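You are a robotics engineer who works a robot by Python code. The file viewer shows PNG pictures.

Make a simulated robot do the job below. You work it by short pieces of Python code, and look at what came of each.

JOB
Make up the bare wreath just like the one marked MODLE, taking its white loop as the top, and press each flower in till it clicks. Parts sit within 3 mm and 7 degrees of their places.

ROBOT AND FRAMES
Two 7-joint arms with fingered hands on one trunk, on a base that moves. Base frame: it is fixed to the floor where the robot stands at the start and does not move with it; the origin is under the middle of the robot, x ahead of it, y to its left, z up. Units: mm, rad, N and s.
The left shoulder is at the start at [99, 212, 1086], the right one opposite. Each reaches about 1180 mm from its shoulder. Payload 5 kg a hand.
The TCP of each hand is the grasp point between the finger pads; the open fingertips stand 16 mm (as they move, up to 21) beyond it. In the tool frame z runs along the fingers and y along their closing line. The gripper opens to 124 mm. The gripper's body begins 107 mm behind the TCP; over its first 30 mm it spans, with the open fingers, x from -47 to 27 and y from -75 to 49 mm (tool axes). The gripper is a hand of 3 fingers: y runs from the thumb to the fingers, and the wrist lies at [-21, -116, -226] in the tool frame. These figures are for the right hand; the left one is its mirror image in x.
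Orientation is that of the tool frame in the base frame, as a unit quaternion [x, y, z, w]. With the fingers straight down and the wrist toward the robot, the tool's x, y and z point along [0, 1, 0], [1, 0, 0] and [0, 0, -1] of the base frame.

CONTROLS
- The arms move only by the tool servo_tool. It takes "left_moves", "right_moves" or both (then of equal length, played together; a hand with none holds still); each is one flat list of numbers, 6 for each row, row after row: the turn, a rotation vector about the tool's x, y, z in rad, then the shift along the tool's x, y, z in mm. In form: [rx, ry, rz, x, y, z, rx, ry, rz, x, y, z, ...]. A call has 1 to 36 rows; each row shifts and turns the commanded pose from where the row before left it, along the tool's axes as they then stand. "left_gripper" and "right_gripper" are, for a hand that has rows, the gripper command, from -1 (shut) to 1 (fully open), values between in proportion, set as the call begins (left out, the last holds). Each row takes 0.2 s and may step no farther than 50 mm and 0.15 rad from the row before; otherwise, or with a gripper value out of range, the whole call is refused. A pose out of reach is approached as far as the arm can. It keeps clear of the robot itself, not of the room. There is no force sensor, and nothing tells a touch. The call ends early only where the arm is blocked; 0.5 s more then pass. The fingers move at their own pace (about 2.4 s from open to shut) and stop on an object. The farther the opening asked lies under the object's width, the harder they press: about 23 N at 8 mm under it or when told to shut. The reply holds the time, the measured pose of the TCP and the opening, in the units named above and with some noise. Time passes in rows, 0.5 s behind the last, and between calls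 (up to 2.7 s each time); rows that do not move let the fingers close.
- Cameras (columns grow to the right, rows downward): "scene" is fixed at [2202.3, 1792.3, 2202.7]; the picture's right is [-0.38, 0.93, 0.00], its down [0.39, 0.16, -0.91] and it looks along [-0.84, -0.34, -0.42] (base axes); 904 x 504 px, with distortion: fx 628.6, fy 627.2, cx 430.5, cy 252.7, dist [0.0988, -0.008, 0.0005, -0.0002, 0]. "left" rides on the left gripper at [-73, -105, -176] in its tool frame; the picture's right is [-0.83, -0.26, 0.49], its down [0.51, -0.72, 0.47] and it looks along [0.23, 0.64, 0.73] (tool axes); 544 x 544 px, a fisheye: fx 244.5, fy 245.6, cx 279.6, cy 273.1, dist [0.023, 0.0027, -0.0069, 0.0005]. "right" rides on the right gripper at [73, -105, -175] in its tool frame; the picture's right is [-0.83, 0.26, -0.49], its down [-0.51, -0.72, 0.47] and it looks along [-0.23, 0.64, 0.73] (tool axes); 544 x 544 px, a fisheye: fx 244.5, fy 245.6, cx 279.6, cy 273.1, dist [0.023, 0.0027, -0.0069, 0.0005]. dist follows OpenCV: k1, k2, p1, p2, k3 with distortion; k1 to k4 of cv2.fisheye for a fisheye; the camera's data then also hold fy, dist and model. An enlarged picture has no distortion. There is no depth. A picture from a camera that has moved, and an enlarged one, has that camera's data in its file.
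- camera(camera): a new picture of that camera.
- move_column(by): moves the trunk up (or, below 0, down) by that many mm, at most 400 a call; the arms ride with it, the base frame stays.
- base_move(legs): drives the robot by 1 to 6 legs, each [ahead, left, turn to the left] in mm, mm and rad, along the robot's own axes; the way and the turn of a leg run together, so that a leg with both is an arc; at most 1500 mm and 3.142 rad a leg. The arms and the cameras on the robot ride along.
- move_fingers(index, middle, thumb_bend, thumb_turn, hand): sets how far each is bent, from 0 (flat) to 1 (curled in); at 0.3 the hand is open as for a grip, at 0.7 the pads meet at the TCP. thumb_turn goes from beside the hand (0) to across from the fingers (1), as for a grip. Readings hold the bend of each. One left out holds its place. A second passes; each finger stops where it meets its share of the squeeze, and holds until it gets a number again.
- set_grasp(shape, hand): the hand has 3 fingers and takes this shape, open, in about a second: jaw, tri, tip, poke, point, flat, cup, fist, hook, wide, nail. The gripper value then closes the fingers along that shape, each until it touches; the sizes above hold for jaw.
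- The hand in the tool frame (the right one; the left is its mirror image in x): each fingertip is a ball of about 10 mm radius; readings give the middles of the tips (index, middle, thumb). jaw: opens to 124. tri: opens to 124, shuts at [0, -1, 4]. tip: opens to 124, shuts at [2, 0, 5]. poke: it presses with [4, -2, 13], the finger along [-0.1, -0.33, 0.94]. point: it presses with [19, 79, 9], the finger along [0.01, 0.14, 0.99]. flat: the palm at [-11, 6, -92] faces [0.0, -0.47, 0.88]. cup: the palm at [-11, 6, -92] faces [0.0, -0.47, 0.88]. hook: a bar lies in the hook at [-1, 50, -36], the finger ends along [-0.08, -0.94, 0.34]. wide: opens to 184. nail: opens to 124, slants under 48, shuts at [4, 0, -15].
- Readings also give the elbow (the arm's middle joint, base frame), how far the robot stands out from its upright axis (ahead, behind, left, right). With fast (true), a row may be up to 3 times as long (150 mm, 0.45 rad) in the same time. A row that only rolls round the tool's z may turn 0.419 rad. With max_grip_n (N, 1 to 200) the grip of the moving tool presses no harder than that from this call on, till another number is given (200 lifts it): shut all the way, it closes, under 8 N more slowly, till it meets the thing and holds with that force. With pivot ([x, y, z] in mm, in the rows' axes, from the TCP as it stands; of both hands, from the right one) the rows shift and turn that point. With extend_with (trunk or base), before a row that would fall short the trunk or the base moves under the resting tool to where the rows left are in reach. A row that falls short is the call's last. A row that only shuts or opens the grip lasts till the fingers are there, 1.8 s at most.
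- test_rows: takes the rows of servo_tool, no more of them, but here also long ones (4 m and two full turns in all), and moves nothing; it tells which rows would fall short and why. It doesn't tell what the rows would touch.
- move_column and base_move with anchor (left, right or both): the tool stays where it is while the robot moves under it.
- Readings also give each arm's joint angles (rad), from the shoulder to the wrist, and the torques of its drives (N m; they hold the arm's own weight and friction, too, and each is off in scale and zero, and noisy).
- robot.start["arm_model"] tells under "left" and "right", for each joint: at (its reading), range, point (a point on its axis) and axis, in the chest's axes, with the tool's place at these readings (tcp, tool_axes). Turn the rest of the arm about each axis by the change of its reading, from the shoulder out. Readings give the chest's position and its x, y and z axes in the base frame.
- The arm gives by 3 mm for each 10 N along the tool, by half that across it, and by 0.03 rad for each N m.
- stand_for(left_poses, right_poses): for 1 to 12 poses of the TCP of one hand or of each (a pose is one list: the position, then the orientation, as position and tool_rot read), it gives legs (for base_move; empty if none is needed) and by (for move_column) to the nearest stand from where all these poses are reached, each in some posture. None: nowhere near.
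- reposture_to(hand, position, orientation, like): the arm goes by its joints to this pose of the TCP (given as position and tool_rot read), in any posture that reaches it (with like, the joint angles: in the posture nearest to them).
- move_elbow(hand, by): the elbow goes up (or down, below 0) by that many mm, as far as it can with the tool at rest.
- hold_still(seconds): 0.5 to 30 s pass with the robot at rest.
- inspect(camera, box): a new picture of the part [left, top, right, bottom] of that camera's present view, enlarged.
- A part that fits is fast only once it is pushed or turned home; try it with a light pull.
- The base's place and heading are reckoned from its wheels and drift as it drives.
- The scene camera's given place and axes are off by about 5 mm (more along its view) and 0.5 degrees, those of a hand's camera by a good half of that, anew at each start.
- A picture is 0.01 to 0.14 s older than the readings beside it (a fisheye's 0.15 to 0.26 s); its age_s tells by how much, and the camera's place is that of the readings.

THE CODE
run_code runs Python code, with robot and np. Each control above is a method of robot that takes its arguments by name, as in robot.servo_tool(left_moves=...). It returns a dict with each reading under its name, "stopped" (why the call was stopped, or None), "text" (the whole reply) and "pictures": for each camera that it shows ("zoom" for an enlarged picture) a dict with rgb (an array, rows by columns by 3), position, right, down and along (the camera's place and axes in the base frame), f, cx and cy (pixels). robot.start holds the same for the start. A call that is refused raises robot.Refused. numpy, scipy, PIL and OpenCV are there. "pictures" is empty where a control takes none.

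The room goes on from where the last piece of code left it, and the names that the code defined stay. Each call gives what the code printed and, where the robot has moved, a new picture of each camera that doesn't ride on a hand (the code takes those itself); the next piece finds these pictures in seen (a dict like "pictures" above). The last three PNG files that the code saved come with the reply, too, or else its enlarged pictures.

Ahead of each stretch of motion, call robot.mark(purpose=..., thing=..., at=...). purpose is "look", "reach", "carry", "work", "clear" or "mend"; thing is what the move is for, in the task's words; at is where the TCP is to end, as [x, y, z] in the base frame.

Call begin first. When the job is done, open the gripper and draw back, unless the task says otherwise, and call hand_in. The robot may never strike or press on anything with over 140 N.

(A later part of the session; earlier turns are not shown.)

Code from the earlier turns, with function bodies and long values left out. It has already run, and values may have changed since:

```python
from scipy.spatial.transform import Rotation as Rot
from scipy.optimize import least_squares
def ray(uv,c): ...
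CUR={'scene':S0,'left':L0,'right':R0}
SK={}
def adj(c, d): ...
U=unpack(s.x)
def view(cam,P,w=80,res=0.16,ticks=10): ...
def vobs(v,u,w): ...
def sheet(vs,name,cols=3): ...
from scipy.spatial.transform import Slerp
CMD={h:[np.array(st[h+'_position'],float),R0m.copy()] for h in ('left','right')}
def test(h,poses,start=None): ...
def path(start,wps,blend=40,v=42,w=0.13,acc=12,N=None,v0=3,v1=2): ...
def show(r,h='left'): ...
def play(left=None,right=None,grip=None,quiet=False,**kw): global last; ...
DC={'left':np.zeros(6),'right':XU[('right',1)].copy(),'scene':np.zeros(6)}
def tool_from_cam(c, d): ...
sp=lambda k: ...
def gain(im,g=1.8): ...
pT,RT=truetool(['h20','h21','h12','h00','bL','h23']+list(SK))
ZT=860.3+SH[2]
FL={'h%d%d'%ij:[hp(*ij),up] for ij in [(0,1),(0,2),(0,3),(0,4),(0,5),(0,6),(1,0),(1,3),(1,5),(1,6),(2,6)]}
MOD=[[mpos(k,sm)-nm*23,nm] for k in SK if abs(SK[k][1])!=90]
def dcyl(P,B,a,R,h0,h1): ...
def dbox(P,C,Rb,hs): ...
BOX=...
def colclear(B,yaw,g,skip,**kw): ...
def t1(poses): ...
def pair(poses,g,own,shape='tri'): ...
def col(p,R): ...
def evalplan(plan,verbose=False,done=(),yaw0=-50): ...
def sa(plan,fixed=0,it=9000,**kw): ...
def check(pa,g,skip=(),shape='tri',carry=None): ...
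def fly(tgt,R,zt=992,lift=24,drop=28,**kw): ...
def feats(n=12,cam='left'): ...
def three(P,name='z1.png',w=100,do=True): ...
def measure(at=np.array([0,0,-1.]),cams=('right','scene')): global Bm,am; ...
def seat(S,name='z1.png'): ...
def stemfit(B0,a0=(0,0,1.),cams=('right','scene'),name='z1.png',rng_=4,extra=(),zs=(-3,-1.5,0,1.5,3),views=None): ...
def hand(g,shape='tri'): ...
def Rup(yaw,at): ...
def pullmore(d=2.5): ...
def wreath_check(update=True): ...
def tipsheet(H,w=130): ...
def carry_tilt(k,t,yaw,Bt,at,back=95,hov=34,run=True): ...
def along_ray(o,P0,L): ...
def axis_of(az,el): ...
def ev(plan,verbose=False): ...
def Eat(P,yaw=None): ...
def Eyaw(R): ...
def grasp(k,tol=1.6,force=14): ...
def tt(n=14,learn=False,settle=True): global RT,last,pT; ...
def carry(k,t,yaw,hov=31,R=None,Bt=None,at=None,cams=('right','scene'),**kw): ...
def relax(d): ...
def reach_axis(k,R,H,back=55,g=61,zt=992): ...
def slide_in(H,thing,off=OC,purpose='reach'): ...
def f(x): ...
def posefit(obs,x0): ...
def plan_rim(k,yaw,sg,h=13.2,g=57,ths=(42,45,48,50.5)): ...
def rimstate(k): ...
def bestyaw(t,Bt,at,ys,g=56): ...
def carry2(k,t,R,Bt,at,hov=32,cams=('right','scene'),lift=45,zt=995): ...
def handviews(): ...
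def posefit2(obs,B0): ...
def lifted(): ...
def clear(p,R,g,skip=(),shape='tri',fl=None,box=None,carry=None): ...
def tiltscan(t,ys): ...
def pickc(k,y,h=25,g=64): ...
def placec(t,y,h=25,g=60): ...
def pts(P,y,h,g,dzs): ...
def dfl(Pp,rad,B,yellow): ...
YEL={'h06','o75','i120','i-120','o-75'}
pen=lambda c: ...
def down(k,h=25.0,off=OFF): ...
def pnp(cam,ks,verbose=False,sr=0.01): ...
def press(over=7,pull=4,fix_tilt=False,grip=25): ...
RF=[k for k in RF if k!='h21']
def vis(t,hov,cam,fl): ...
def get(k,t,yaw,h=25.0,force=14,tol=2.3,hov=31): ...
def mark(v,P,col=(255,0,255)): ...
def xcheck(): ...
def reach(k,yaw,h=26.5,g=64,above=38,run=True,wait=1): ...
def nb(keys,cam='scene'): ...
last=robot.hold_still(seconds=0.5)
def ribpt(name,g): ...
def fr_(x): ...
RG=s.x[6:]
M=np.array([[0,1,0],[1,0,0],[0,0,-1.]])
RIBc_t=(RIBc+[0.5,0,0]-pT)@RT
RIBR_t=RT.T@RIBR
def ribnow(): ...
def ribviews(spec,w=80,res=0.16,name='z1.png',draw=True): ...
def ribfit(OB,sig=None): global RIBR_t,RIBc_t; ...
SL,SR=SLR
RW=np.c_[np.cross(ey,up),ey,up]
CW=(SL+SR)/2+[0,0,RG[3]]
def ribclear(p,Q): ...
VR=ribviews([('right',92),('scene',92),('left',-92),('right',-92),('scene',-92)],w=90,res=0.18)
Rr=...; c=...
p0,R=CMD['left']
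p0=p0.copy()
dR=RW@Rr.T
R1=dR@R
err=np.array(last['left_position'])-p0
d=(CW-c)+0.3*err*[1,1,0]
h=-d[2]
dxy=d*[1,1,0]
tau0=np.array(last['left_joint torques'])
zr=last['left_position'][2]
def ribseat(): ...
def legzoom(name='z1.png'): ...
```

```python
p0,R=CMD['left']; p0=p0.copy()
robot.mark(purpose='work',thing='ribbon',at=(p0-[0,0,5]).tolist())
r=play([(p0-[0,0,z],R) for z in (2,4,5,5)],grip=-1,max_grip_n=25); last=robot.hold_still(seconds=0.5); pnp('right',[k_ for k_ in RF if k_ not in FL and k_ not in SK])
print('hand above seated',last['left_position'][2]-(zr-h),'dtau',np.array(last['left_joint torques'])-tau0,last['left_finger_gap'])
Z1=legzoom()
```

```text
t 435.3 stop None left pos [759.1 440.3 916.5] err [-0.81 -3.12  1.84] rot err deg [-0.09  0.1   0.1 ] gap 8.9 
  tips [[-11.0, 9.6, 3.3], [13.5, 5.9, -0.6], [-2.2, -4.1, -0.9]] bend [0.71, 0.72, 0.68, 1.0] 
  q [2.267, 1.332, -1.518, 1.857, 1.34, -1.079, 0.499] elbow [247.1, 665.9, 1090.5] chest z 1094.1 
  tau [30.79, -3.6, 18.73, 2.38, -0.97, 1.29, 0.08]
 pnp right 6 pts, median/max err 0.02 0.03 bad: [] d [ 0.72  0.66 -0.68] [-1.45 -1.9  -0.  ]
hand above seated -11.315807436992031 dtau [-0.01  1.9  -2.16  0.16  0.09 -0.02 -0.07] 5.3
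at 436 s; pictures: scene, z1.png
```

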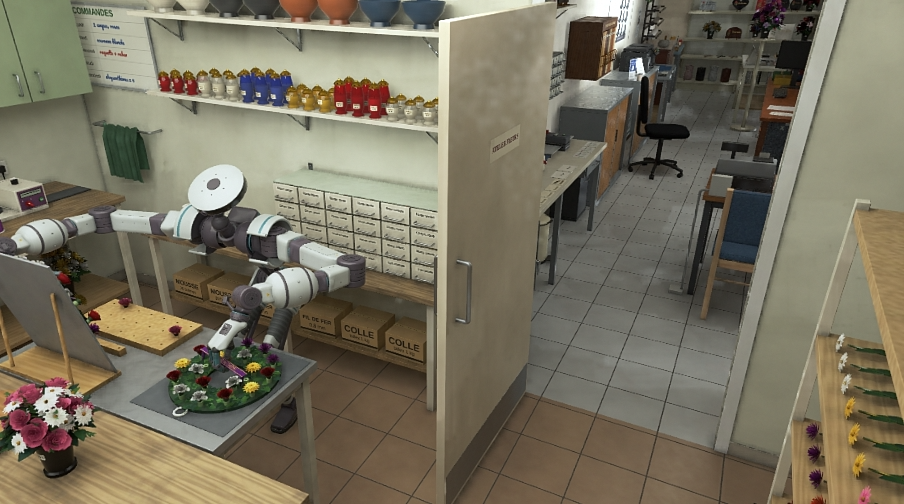

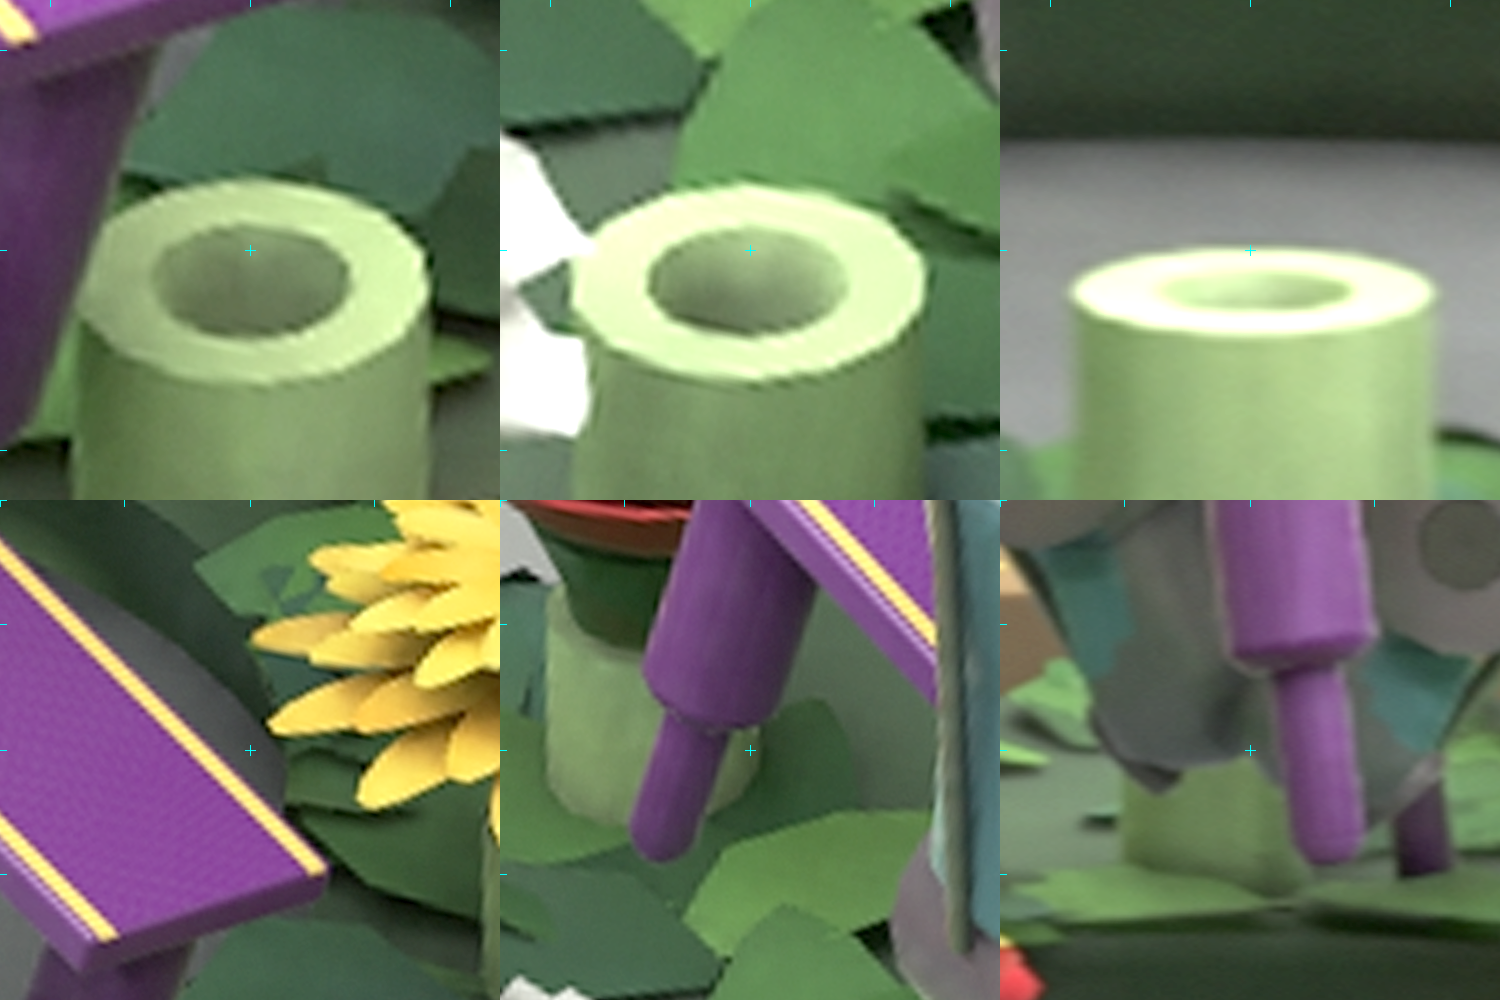

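```python
tt(settle=False)
VR=[view('scene',CW,260,0.35),view('right',CW,180,0.242),view('left',CW,240,0.323)]
for v in VR: v['im']=gain(v['im'],1.3)
sheet(VR,'z1.png',2); print([v['im'].shape for v in VR]); show(last)
```

```text
pnp left 1 pts, median/max err 0.00 0.00 bad: [] d [-0.13 -0.07  1.51] [-0.22  1.09  4.21]
 true [759.85 441.25 914.99] true-read [ 1.05  0.29 -1.04] true-cmd [-0.07 -2.17  0.33] rot true-cmd deg [-0.08  0.26 -0.21]
Traceback (most recent call last):
  File "code197", line 4, in <module>
    sheet(VR,'z1.png',2); print([v['im'].shape for v in VR]); show(last)
    ~~~~~^^^^^^^^^^^^^^^
  File "code10", line 13, in sheet
    sv(np.vstack([np.hstack(ims[i:i+cols]) for i in range(0,len(ims),cols)]),name)
                  ~~~~~~~~~^^^^^^^^^^^^^^^
ValueError: all the input array dimensions except for the concatenation axis must match exactly, but along dimension 0, the array at index 0 has size 742 and the array at index 1 has size 743
at 436 s; pictures: 4282_zoom.png, 4283_zoom.png, 4284_zoom.png
```

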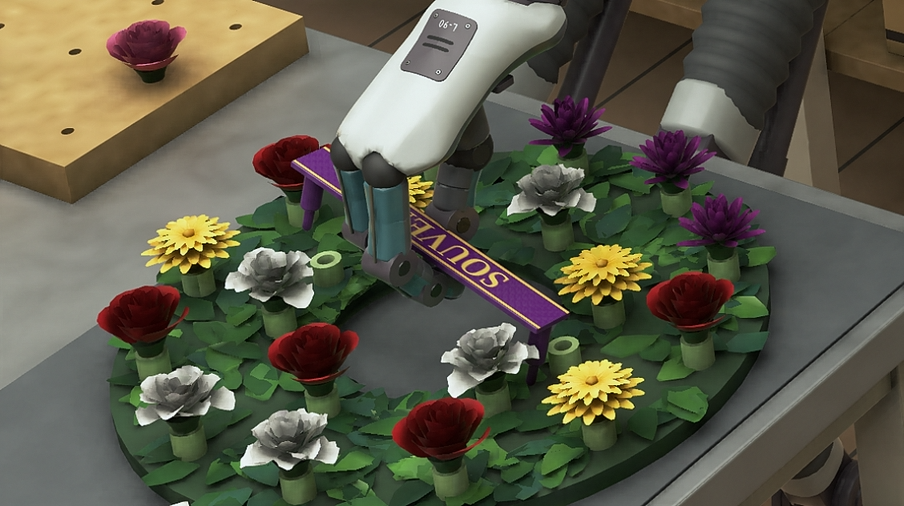

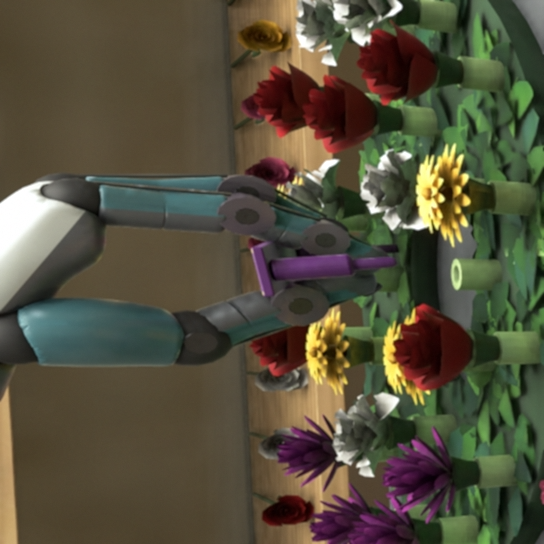

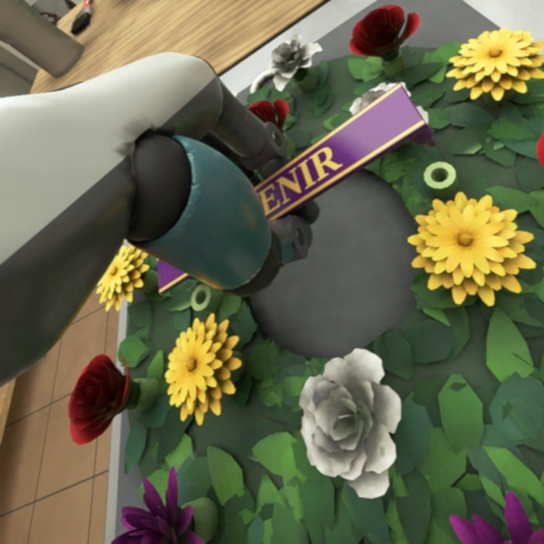

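```python
PL_=SL+[5,-3,10]; PR_=SR+[0,0,55]
VR=[view('scene',PL_,90,0.18),view('scene',PR_,90,0.18),view('right',PR_,90,0.18),view('left',PR_+[0,0,20],90,0.18),view('left',PL_+[0,0,10],90,0.18),view('scene',CW+[0,0,15],90,0.18)]
for v in VR: v['im']=gain(v['im'],1.3)
sheet(VR,'z1.png',3); show(last)
```

```text
t 435.8 stop None left pos [758.9 440.5 916.8] err [-1.01 -2.92  2.14] rot err deg [-0.09  0.1   0.1 ] gap 5.3 
  tips [[-10.3, 7.9, 3.8], [13.7, 3.7, 1.3], [-2.2, -2.8, -0.4]] bend [0.71, 0.72, 0.69, 1.0] 
  q [2.267, 1.332, -1.518, 1.857, 1.34, -1.079, 0.499] elbow [247.1, 665.9, 1090.5] chest z 1094.2 
  tau [30.14, -3.72, 16.37, 3.15, -0.81, 1.35, 0.0]
at 436 s; pictures: z1.png
```

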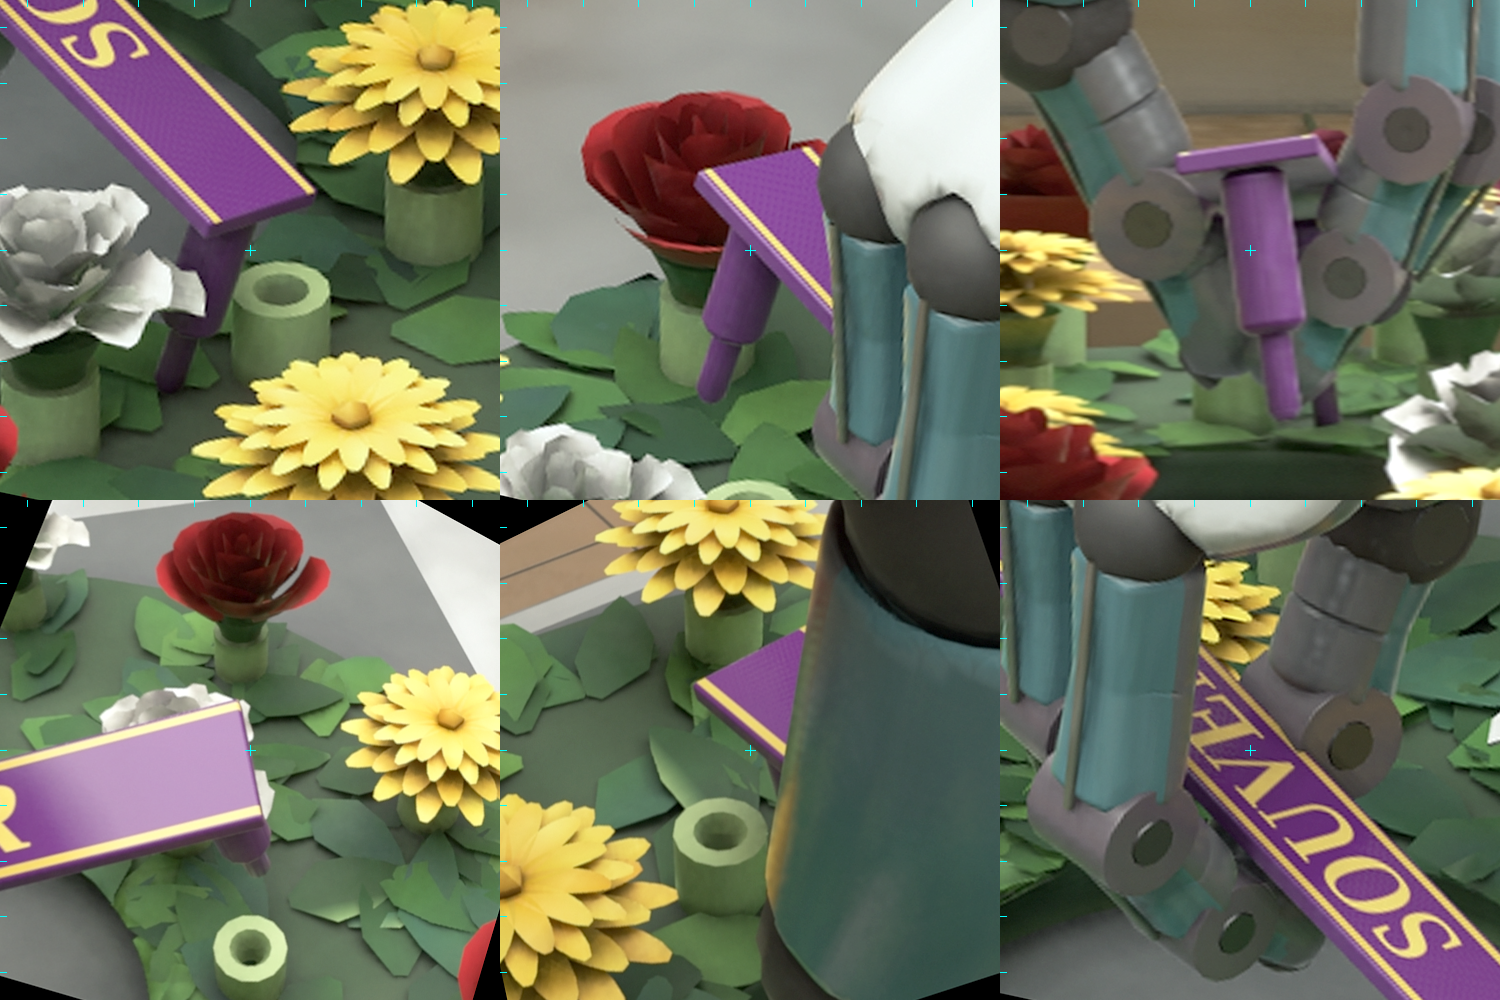

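```python
def ribfit(OB):
    global RIBc_t,RIBR_t
    c0,R0=ribnow()
    def f(x):
        Rr=Rot.from_rotvec(x[3:]).as_matrix()@R0; r=[]
        for v,uv,n in OB:
            o=vobs(v,*uv); d=ray(*o); P=c0+x[:3]+Rr@ribpt(n,RG)-o[1]['position']; r+=list(P-d*(P@d))
        return np.r_[r,x[:3]*0.005,x[3:]*0.3]
    s=least_squares(f,np.zeros(6),x_scale=[1,1,1,.01,.01,.01]); print('shift',s.x[:3],'turn deg',np.degrees(s.x[3:]),'res',np.linalg.norm(s.fun[:-6].reshape(-1,3),axis=1).round(2))
    c=c0+s.x[:3]; Rr=Rot.from_rotvec(s.x[3:]).as_matrix()@R0
    RIBc_t=(c-pT)@RT; RIBR_t=RT.T@Rr; print('in tool',RIBc_t,np.degrees(Rot.from_matrix(RIBR_t@M).as_rotvec()))
    print('tipL-socket',c+Rr@ribpt('tipL',RG)-SL,'tipR-socket',c+Rr@ribpt('tipR',RG)-SR)
    print('ribbon turn vs seated, in seated axes (x roll-along, y, z) deg',np.degrees(Rot.from_matrix(RW.T@Rr).as_rotvec()),'centre-seated',(c-CW)@RW); return c,Rr
c,Rr=ribfit([(VR[0],(211,226),'fl'),(VR[0],(316,191),'nl'),(VR[0],(169,380),'tipL'),(VR[1],(195,172),'fr'),(VR[1],(309,141),'nr'),(VR[1],(212,389),'tipR'),(VR[1],(231,325),'legR'),(VR[2],(176,154),'nr'),(VR[2],(317,135),'fr'),(VR[2],(273,321),'legR'),(VR[2],(285,406),'tipR'),(VR[2],(326,414),'tipL'),(VR[3],(241,201),'fr'),(VR[3],(263,316),'nr'),(VR[3],(260,366),'tipR'),(VR[4],(195,182),'nl')])
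print(ribclear(pT,RT))
```

```text
shift [ 7.99  4.74 30.52] turn deg [-13.53  -6.67  -3.26] res [0.87 0.51 0.71 0.36 0.62 0.62 0.15 0.03 0.19 1.18 0.27 1.32 0.74 0.3  0.7  0.49]
in tool [  6.18   6.84 -28.1 ] [ -7.66 -11.94   3.74]
tipL-socket [ 19.02  -9.93 -13.64] tipR-socket [ 5.77 -3.7  27.  ]
ribbon turn vs seated, in seated axes (x roll-along, y, z) deg [-13.04  -7.95  -3.44] centre-seated [ 6.87  5.24 19.17]
(-1.3, 'i-60')
at 436 s; pictures: none, as the robot has not moved
```

```python
p0,R=CMD['left']; p0=p0.copy()
robot.mark(purpose='mend',thing='ribbon',at=(p0+[-3,1,10]).tolist())
r=play([(p0+np.array([-3,1,10])*s_,R) for s_ in (0.3,0.7,1)]); tt(); pnp('right',[k_ for k_ in RF if k_ not in FL and k_ not in SK])
def ribviews2(name='z1.png'):
    c,Rr=ribnow(); vs=[]
    for cam,y in (('scene',92),('scene',-92),('right',-92),('left',-92),('left',92),('right',92)):
        v=view(cam,c+Rr@[0,y,-22],100,0.2); v['im']=gain(v['im'],1.3)
        for n in ('nl','fl','nr','fr','legL','legR','tipL','tipR'): mark(v,c+Rr@ribpt(n,RG),(0,255,0))
        vs.append(v)
    sheet(vs,name,3); return vs
VR=ribviews2()
```

```text
t 437.0 stop None left pos [755.7 443.8 926. ] err [-1.21 -0.62  1.34] rot err deg [-0.09  0.1   0.1 ] gap 1.8 
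  tips [[-12.0, 6.5, 3.0], [12.5, 4.9, 2.6], [-2.2, -5.6, 1.1]] bend [0.71, 0.71, 0.71, 1.0] 
  q [2.276, 1.337, -1.506, 1.859, 1.351, -1.098, 0.492] elbow [246.1, 669.0, 1093.4] chest z 1094.2 
  tau [30.05, -4.95, 15.83, 1.74, -0.68, 1.32, 0.0]
 pnp left 1 pts, median/max err 0.01 0.01 bad: [] d [-0.5  -0.49  1.69] [0.13 0.72 4.09]
 true [757.9  442.51 924.23] true-read [ 1.65  0.4  -0.73] true-cmd [ 0.99 -1.91 -0.43] rot true-cmd deg [-0.06  0.17 -0.36]
 pnp right 6 pts, median/max err 0.02 0.04 bad: [] d [ 0.72  0.53 -0.48] [-1.56 -1.99  0.07]
at 437 s; pictures: scene, z1.png
```

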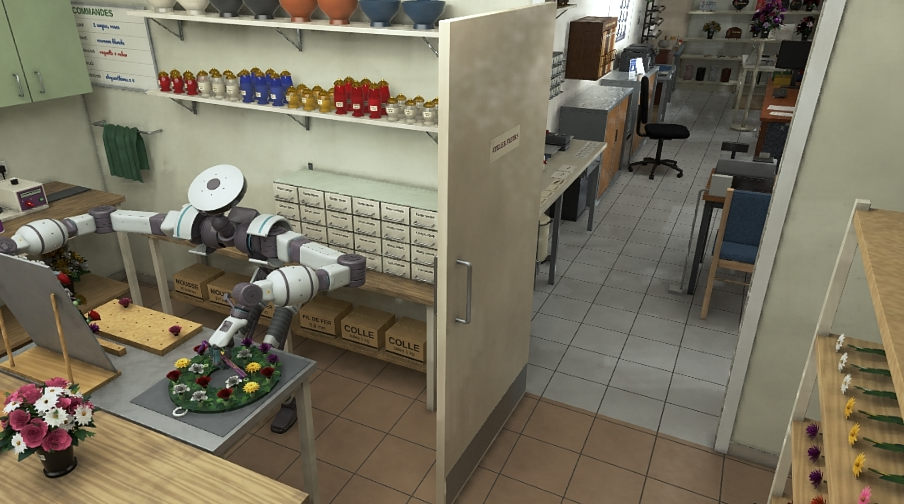

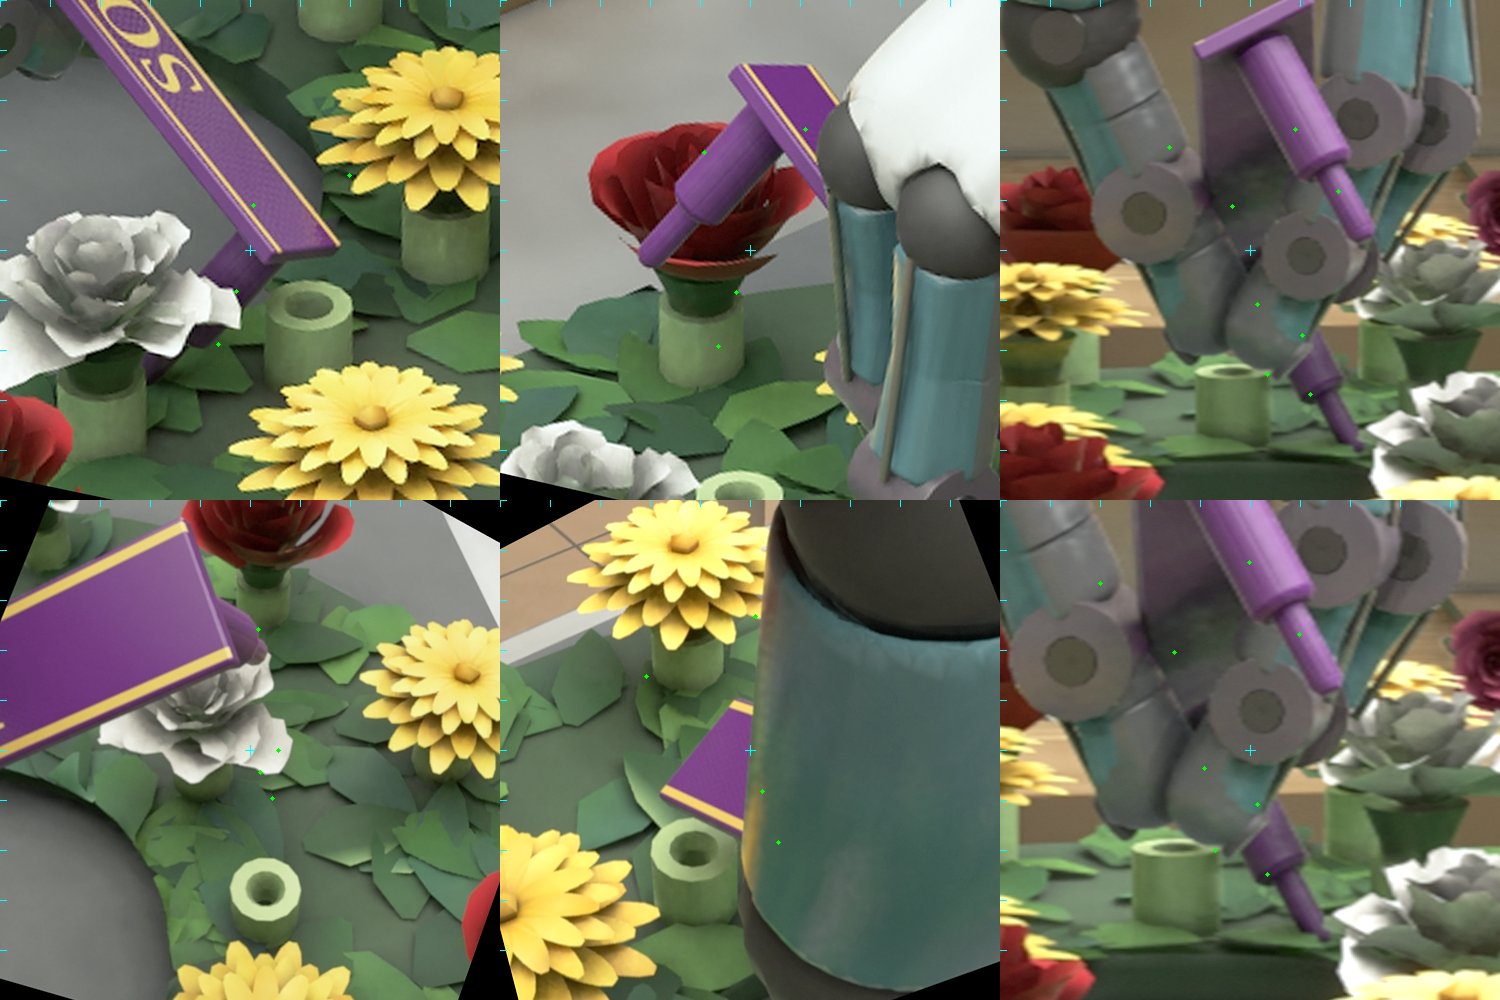

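```python
c,Rr=ribfit([(VR[0],(272,257),'fl'),(VR[0],(340,243),'nl'),(VR[1],(239,66),'fr'),(VR[1],(312,65),'nr'),(VR[1],(151,254),'tipR'),(VR[1],(196,206),'legR'),(VR[2],(194,45),'nr'),(VR[2],(325,160),'legR'),(VR[2],(360,228),'tipR'),(VR[3],(184,19),'fr'),(VR[3],(233,160),'nr'),(VR[4],(161,292),'nl'),(VR[4],(237,200),'fl'),(VR[5],(279,368),'legL'),(VR[5],(313,428),'tipL')])
print(ribclear(pT,RT)); print('ribbon axes in tool\n',RIBR_t)
for n in ('nl','fl','legL','tipL'): print(n,(c+Rr@ribpt(n,RG)-SL)@RW)
print('i-60',(sp('i-60')-SL)@RW)
V2=[view('scene',CW+[0,0,20],120,0.16),view('right',CW+[0,0,20],120,0.16)]
for v in V2: v['im']=gain(v['im'],1.3)
sheet(V2,'z1.png',2)
```

```text
shift [-1.11  2.48  2.05] turn deg [-15.48 -16.03   8.82] res [0.83 0.39 0.84 0.47 0.28 0.44 0.68 1.42 0.62 0.92 0.15 1.44 1.34 1.33 1.4 ]
in tool [  8.5    5.51 -30.21] [-26.6  -24.52  -3.94]
tipL-socket [ 25.76 -21.84 -13.94] tipR-socket [21.57 -3.31 65.69]
ribbon turn vs seated, in seated axes (x roll-along, y, z) deg [-25.59 -26.9    4.23] centre-seated [ 3.44  8.63 30.47]
(2.7, 'i-60')
ribbon axes in tool
 [[ 0.16  0.91  0.38]
 [ 0.89  0.03 -0.45]
 [-0.42  0.42 -0.81]]
nl [-4.62  4.45 14.95]
fl [18.01  8.76 25.64]
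legL [ 21.38 -13.54  -2.65]
tipL [ 27.79 -19.19 -13.94]
i-60 [47.7  -9.88  0.  ]
at 437 s; pictures: z1.png
```

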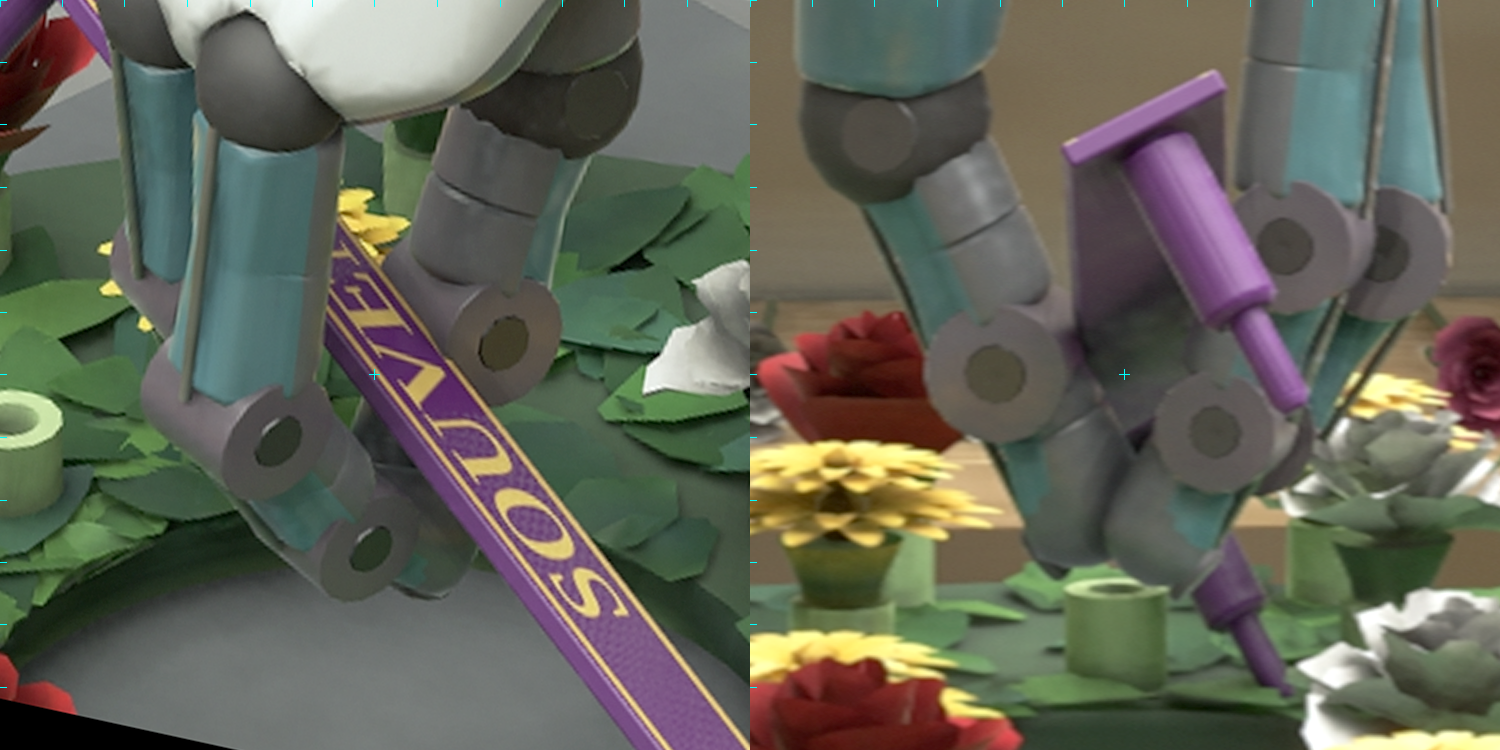

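```python
O0=(SL+SR)/2   # wreath centre at socket-top level; RW axes
Rc0=CMD['left'][1].copy(); KT=np.array([0,5,-31.])
print('cradle now',(pT+RT@KT-O0)@RW)
def handpose(K,pitch,kt):
    R=Rot.from_rotvec(RW[:,1]*np.radians(-pitch)).as_matrix()@Rc0
    return O0+RW@np.array(K,float)-R@kt,R
E0=pT-CMD['left'][0]; print('E0',E0)
for K,pi_,kt,g in (((5,-13,45),7,[0,5,-30],2),((6,-19,28),12,[0,5,-29],2),((6,-19,28),18,[0,3,-16],20),((6,-19,28),24,[1,0,2],30)):
    p,R=handpose(K,pi_,np.array(kt,float)); print(K,pi_,p,R[:,2],clear(p,R,g,('wreath',)),(p+R@[0,0,16])[2]-ZT)
```

```text
cradle now [ 2.95  0.14 64.42]
E0 [ 0.99 -1.91 -0.43]
(5, -13, 45) 7 [762.42 428.89 905.45] [ 0.13 -0.03 -0.99] (22.4, 'i60', 2) 31.047889066664084
(6, -19, 28) 12 [765.25 422.6  889.45] [ 0.21 -0.04 -0.98] (14.1, 'table', 14) 15.289792946000603
(6, -19, 28) 18 [766.11 422.76 902.71] [ 0.31 -0.05 -0.95] (15.0, 'i60', 2) 29.003700848507492
(6, -19, 28) 24 [763.   422.41 920.68] [ 0.41 -0.06 -0.91] (17.5, 'i60', 0) 47.57934748260209
at 437 s; pictures: none, as the robot has not moved
```

```python
def gohand(K,pitch,kt,n=5,grip=None,**kw):
    p,R=handpose(K,pitch,np.array(kt,float)); p=p-E0; p0,R0_=CMD['left']; p0=p0.copy(); sl=Slerp([0,1],Rot.from_matrix([R0_,R]))
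    ss=[0.5-0.5*np.cos(np.pi*(i+1)/n) for i in range(n)]
    robot.mark(purpose='mend',thing='ribbon',at=p.tolist())
    r=play([(p0+(p-p0)*s_,sl(s_).as_matrix()) for s_ in ss],grip=grip,**kw); tt(); pnp('right',[k_ for k_ in RF if k_ not in FL and k_ not in SK])
def ribviews3(name='z1.png'):
    vs=[view('scene',SL+[10,-15,12],110,0.22),view('scene',SR+[10,-15,30],110,0.22),view('right',SR+[8,-15,28],110,0.22),view('left',SR+[8,-15,35],110,0.22),view('scene',O0+[5,-15,35],110,0.22),view('right',O0+[5,-15,35],110,0.22)]
    for v in vs: v['im']=gain(v['im'],1.3)
    sheet(vs,name,3); return vs
gohand((5,-12,46),7,[0,5,-30],n=6)
VR=ribviews3()
```

```text
t 439.2 stop None left pos [761.7 428.6 907.8] err [ 0.17 -3.19  0.92] rot err deg [-0.03  0.28 -0.09] gap 0.2 
  tips [[-11.5, 6.0, 5.3], [12.5, 2.8, 2.6], [-2.4, -4.8, 1.9]] bend [0.7, 0.72, 0.73, 1.0] 
  q [2.22, 1.372, -1.513, 1.934, 1.22, -0.949, 0.588] elbow [231.6, 677.1, 1086.7] chest z 1094.2 
  tau [30.24, -3.49, 17.96, 3.39, -0.94, 1.58, -0.08]
 pnp left 1 pts, median/max err 0.01 0.01 bad: [] d [ 0.93 -0.42  1.28] [0.05 1.7  4.04]
 true [762.61 429.16 906.18] true-read [ 0.92 -0.95 -1.14] true-cmd [ 1.09 -2.63 -0.7 ] rot true-cmd deg [-0.01  0.29 -0.42]
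 pnp right 6 pts, median/max err 0.01 0.03 bad: [] d [ 0.66  0.58 -0.36] [-1.5  -2.03  0.1 ]
at 440 s; pictures: scene, z1.png
```

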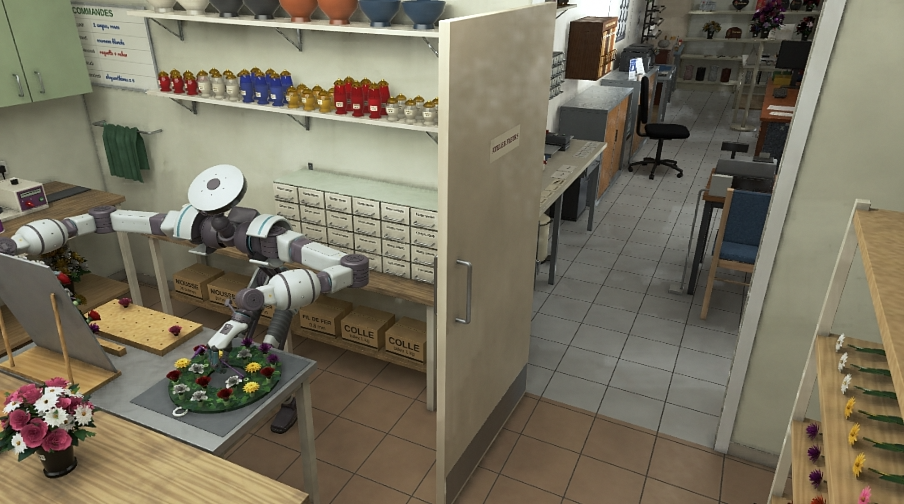

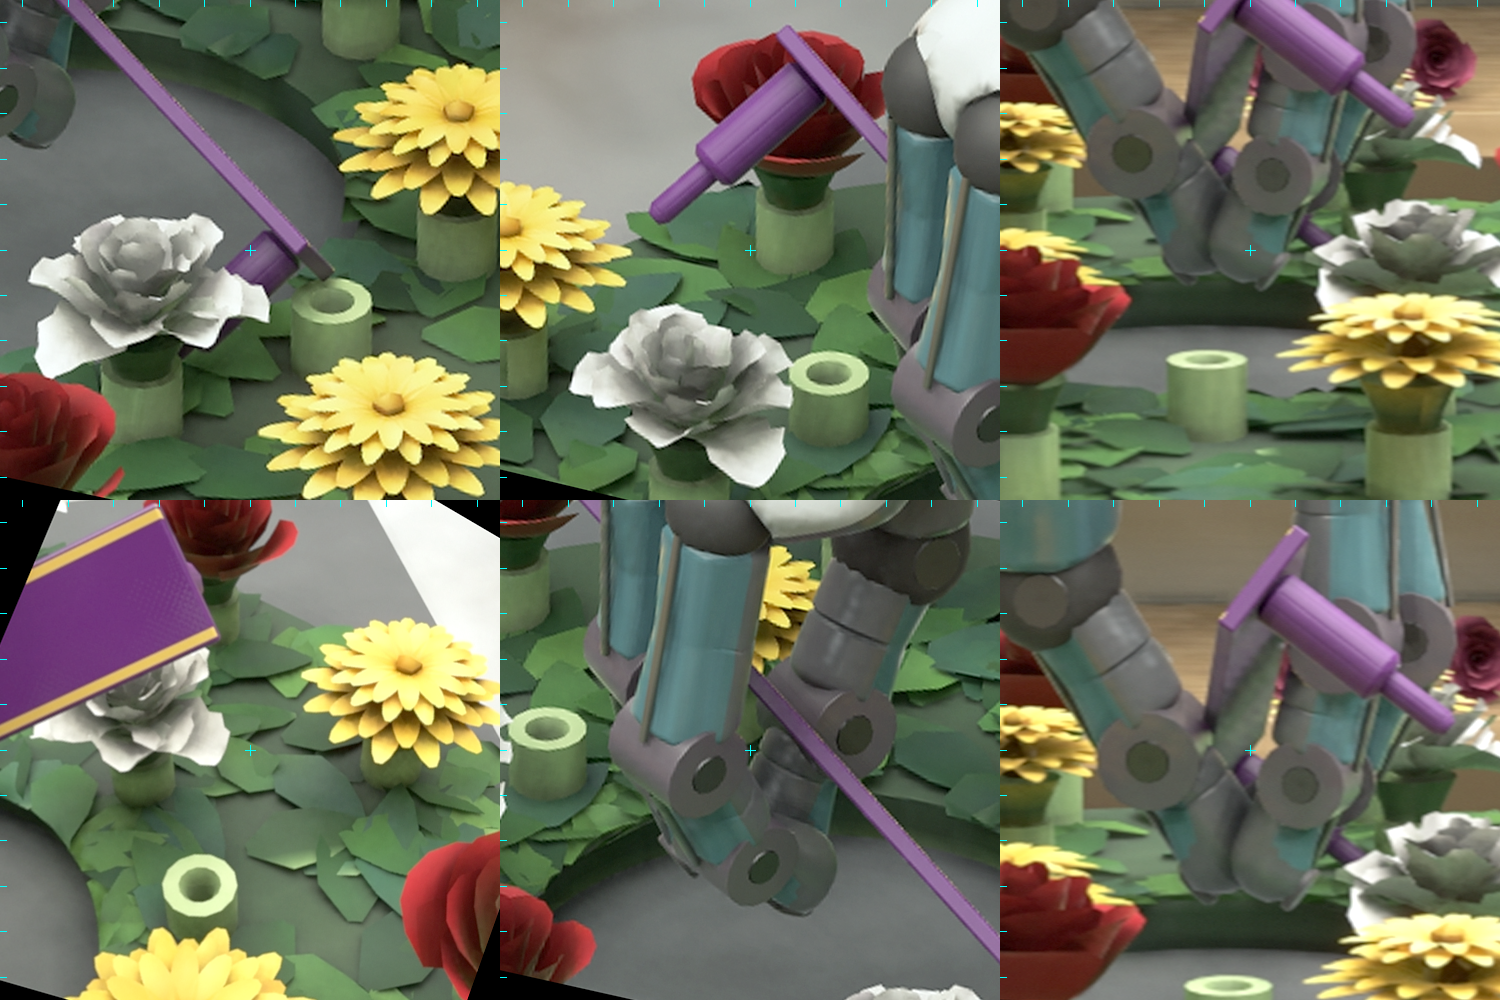

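```python
c,Rr=ribfit([(VR[0],(309,247),'fl'),(VR[0],(334,272),'nl'),(VR[1],(288,26),'fr'),(VR[1],(163,211),'tipR'),(VR[1],(207,168),'legR'),(VR[2],(352,81),'legR'),(VR[2],(403,114),'tipR'),(VR[3],(157,5),'fr'),(VR[3],(217,132),'nr'),(VR[5],(220,118),'nr'),(VR[5],(300,27),'fr'),(VR[5],(384,181),'legR'),(VR[5],(442,217),'tipR')])
print(ribclear(pT,RT)); print('ribbon axes in wreath\n',RW.T@Rr)
for n in ('nl','fl','legL','tipL','nr','fr','legR','tipR'): print(n,(c+Rr@ribpt(n,RG)-O0)@RW)
for k_ in ('i-60','i60','i-120','i120','o75','o-75','i0','i180'): print(k_,(sp(k_)-O0)@RW)
VR2=ribviews2()
```

```text
shift [-1.99  2.16  2.51] turn deg [  0.85 -14.92  13.54] res [0.16 0.4  0.75 0.77 0.39 0.94 0.36 0.89 0.78 0.49 0.87 0.57 0.73]
in tool [ 10.4    3.64 -33.01] [-44.12 -18.11 -12.29]
tipL-socket [ 36.14 -22.85 -13.87] tipR-socket [42.65 -9.67 56.24]
ribbon turn vs seated, in seated axes (x roll-along, y, z) deg [-20.08 -51.11  11.65] centre-seated [ 3.62 -2.24 15.36]
(4.7, 'i-60')
ribbon axes in wreath
 [[ 0.61 -0.03 -0.79]
 [ 0.32  0.92  0.21]
 [ 0.72 -0.38  0.58]]
nl [-6.98 86.03  1.16]
fl [ 8.61 94.07 19.52]
legL [27.06 75.84 -5.72]
tipL [ 38.22  72.83 -13.87]
nr [ -1.37 -98.54  77.17]
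fr [ 14.22 -90.5   95.53]
legR [ 32.24 -94.39  64.39]
tipR [ 43.4  -97.41  56.24]
i-60 [47.7  82.12  0.  ]
i60 [ 47.58 -82.44   0.  ]
i-120 [-47.32  82.19   0.  ]
i120 [-47.43 -82.38   0.  ]
o75 [  41.43 -154.69    0.  ]
o-75 [ 41.65 154.37   0.  ]
i0 [95.14 -0.19  0.  ]
i180 [-94.88  -0.06   0.  ]
at 440 s; pictures: z1.png
```

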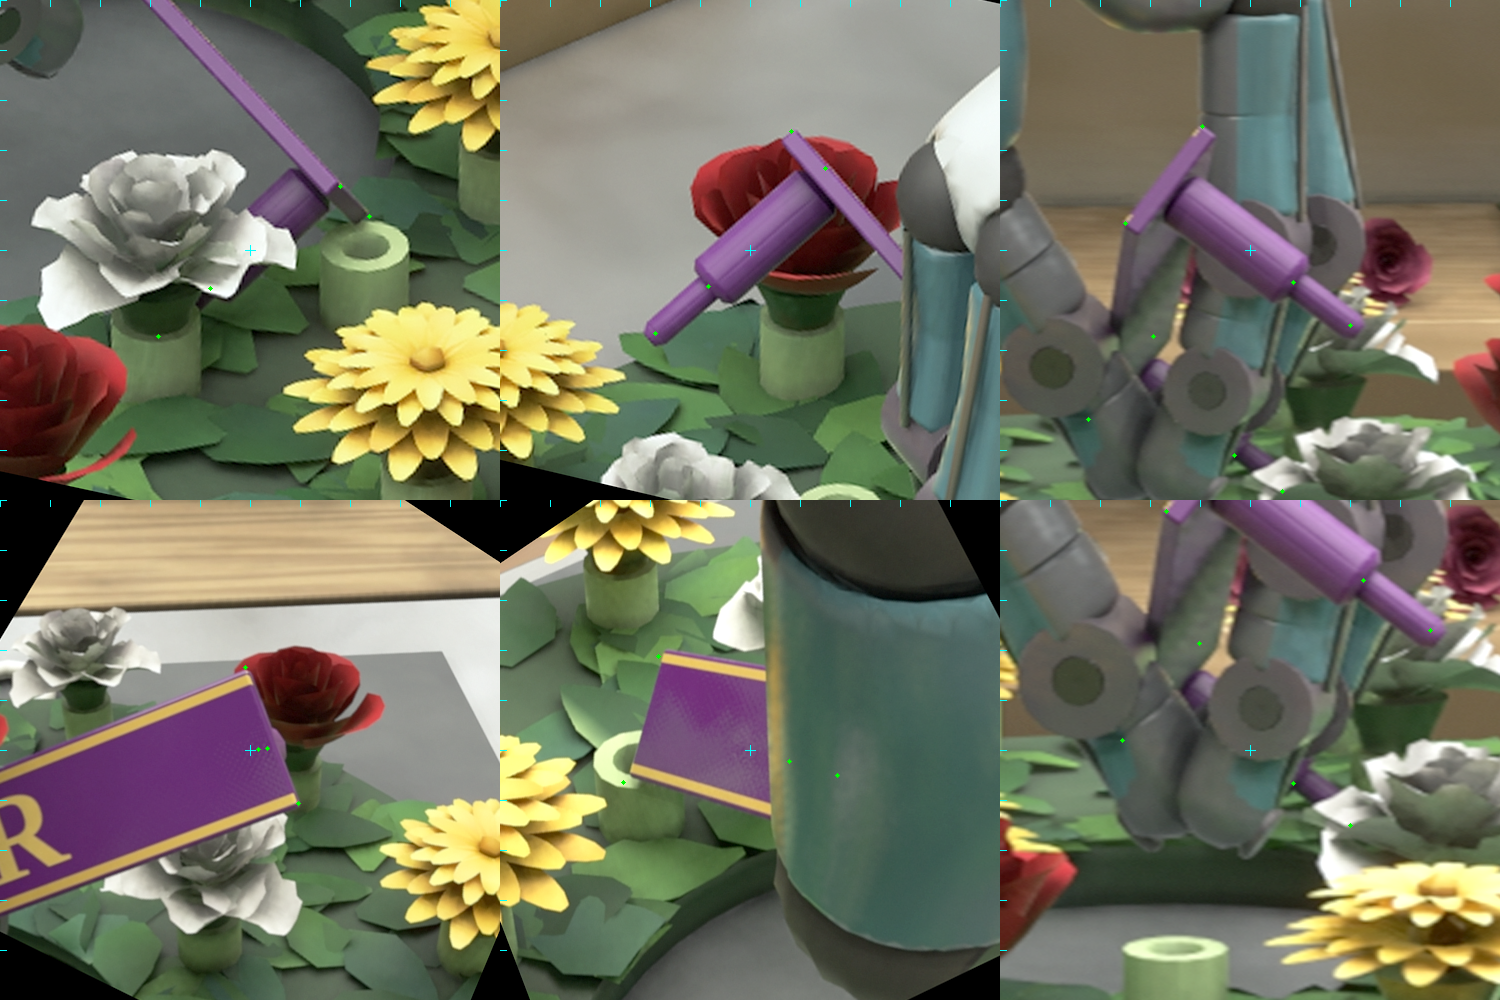

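```python
RC,RRb=c.copy(),Rr.copy(); ex_,ey_,n_=RRb.T
print(CMD['right'],last['right_position'],last['right_joint angles'],last['right_fingertips'],last['right_elbow'],U['right'])
pr,Rr_=tool_from_cam(adj(CUR['right'],U['right']+DC['right']),U['right']) if False else (None,None)
def spheres(p,R,g,shape,side):
    S_=hand(g,shape).copy()
    if side=='right': S_[:,0]*=-1
    return p+S_[:,:3]@R.T,S_[:,3]
def ribpts(c,Rr):
    Pp=np.array([c+Rr@[0,y,z] for y in(-92,92) for z in(-47,-42,-37,-28,-22,-16,-10,-5)]+[c+Rr@[x,y,-1.5] for x in(-11.2,-4,4,11.2) for y in np.linspace(-98.5,98.5,50)]); rad=np.array([3,3,3,6,6,6,6,6]*2+[1.5]*200); return Pp,rad
def dss(A,B):
    d=np.linalg.norm(A[0][:,None]-B[0][None],axis=2)-A[1][:,None]-B[1][None]; i,j=np.unravel_index(d.argmin(),d.shape); return round(float(d[i,j]),1),int(i),int(j)
def envclear(A):
    P,rad=A; o=[(float((dcyl(P,B_,a_,25,10,24 if k_ in YEL else 33)-rad).min()),k_) for k_,(B_,a_) in FL.items()]+[(float((dcyl(P,B_,a_,26,0,35)-rad).min()),'model') for B_,a_ in MOD]+[(float((dbox(P,*b)-rad).min()),k_) for k_,b in BOX.items()]
    m=min(o); return round(m[0],1),m[1]
LH=spheres(pT,RT,0,'tri','left'); GP=RC+RRb@[0,-92,-20]; OTR=np.array([0,0,4.5])
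def rori(gam,psi=0):
    g_,s_=np.radians([gam,psi]); y=np.cos(g_)*ex_+np.sin(g_)*ey_; z=np.cos(s_)*(-np.sin(g_)*ex_+np.cos(g_)*ey_)-np.sin(s_)*n_; return np.c_[np.cross(y,z),y,z]
for gam in (0,10,20,30):
  for psi in (0,10):
    Q=rori(gam,psi); p=GP-Q@OTR
    print(gam,psi,'wrist',(p+Q@[-21,-116,-226]).round(0),'env',envclear(spheres(p,Q,34,'tip','right')),'left',dss(spheres(p,Q,34,'tip','right'),LH),'rib open',min(dss(spheres(p-Q[:,2]*s_,Q,34,'tip','right'),ribpts(RC,RRb)) for s_ in(0,10,20,30)),'plate shut',dss(spheres(p,Q,12,'tip','right'),tuple(a_[16:] for a_ in ribpts(RC,RRb))))
```

```text
[array([ 590.25, -541.85,  940.84]), array([[ 0.58,  0.7 , -0.42],
       [ 0.55,  0.05,  0.83],
       [ 0.6 , -0.71, -0.36]])] [589.7, -541.8, 940.8] [1.616, 1.527, -0.93, 1.485, -0.829, 1.557, -2.531] [[9.2, 70.7, 3.5], [-16.0, 72.2, 5.1], [0.0, -71.9, 2.0]] [152.8, -685.7, 1071.0] [-4.37  0.75 -3.07  0.    0.   -0.  ]
0 0 wrist [700. 101. 954.] env (11.6, 'h10') left (34.9, 0, 6) rib open (10.5, 0, 4) plate shut (7.2, 13, 1)
0 10 wrist [669. 113. 978.] env (11.4, 'h10') left (35.0, 1, 6) rib open (10.5, 0, 4) plate shut (7.1, 13, 1)
10 0 wrist [725.  97. 991.] env (20.6, 'i60') left (29.5, 1, 6) rib open (10.5, 0, 4) plate shut (7.0, 13, 1)
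10 10 wrist [ 695.  108. 1014.] env (20.6, 'i60') left (29.1, 1, 6) rib open (10.5, 0, 4) plate shut (7.0, 13, 1)
20 0 wrist [ 753.   99. 1026.] env (23.2, 'i60') left (23.1, 2, 6) rib open (10.5, 0, 4) plate shut (6.9, 13, 0)
20 10 wrist [ 722.  111. 1050.] env (23.3, 'i60') left (22.0, 2, 6) rib open (10.5, 0, 4) plate shut (6.8, 13, 0)
30 0 wrist [ 782.  110. 1059.] env (26.0, 'i60') left (16.2, 2, 6) rib open (10.5, 0, 4) plate shut (6.8, 13, 0)
30 10 wrist [ 751.  121. 1083.] env (26.1, 'i60') left (15.1, 2, 6) rib open (10.5, 0, 4) plate shut (6.7, 13, 0)
at 440 s; pictures: none, as the robot has not moved
```

```python
RQ=rori(12,8); preR=GP-RQ@OTR-RQ[:,2]*45
p0,R1=CMD['right']; sl=Slerp([0,1],Rot.from_matrix([R1,RQ]))
paR=path(CMD['right'],[([605,-400,1040],sl(0.25).as_matrix()),([700,60,1075],sl(0.85).as_matrix()),(preR-RQ[:,2]*70,RQ),(preR,RQ)],blend=[(100,150),(150,100),(60,50)],v=44)
print(len(paR))
for p,Q in paR: print(p.round(0),envclear(spheres(p,Q,60,'tip','right')),dss(spheres(p,Q,60,'tip','right'),LH)[0],(p+Q@[-21,-116,-226]).round(0))
r_=test('right',paR+[(preR+RQ[:,2]*45,RQ)]); print(r_['text'][:900])
```

```text
25
[ 591. -535.  946.] (167.5, 'table') 874.9 [ 592. -740. 1097.]
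[ 593. -518.  958.] (156.0, 'table') 856.6 [ 589. -723. 1108.]
[ 596. -491.  976.] (142.5, 'board') 826.5 [ 586. -698. 1125.]
[ 600. -456.  999.] (124.7, 'board') 787.1 [ 582. -664. 1145.]
[ 605. -417. 1017.] (114.7, 'board') 745.1 [ 582. -626. 1160.]
[ 612. -376. 1031.] (115.4, 'board') 702.4 [ 583. -587. 1171.]
[ 619. -335. 1040.] (127.5, 'board') 659.7 [ 582. -548. 1175.]
[ 627. -293. 1047.] (121.3, 'model') 616.0 [ 583. -509. 1175.]
[ 636. -250. 1051.] (108.9, 'model') 572.7 [ 586. -468. 1173.]
[ 645. -207. 1055.] (103.6, 'model') 529.8 [ 591. -428. 1171.]
[ 654. -165. 1058.] (102.2, 'model') 487.2 [ 595. -388. 1167.]
[ 662. -122. 1061.] (100.5, 'model') 445.0 [ 601. -347. 1164.]
[ 671.  -80. 1064.] (101.1, 'model') 403.3 [ 607. -307. 1160.]
[ 680.  -37. 1067.] (102.1, 'model') 362.3 [ 614. -267. 1155.]
[ 690.    5. 1068.] (98.4, 'model') 322.1 [ 622. -227. 1147.]
[ 701.   48. 1067.] (95.0, 'model') 283.6 [ 633. -187. 1138.]
[ 713.   90. 1065.] (88.2, 'model') 248.0 [ 644. -146. 1133.]
[ 725.  131. 1060.] (83.9, 'model') 215.9 [ 657. -106. 1124.]
[ 739.  171. 1051.] (83.6, 'model') 188.8 [ 672.  -67. 1112.]
[ 753.  212. 1043.] (87.5, 'model') 164.1 [ 686.  -28. 1099.]
[ 763.  248. 1031.] (80.2, 'o105') 127.4 [ 697.    7. 1082.]
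[ 768.  275. 1017.] (60.2, 'o105') 99.4 [ 702.   34. 1069.]
[ 770.  293. 1005.] (45.8, 'o105') 78.5 [ 704.   53. 1056.]
[771. 305. 996.] (37.2, 'o105') 65.2 [ 704.   64. 1048.]
[771. 310. 992.] (33.8, 'o105') 59.6 [ 705.   69. 1044.]
every row is in reach
right fingertips at the last pose, as now bent (base frame): [[812.0, 383.0, 1012.0], [831.0, 374.0, 1000.0], [727.0, 315.0, 919.0]]
at 440 s; pictures: scene
```

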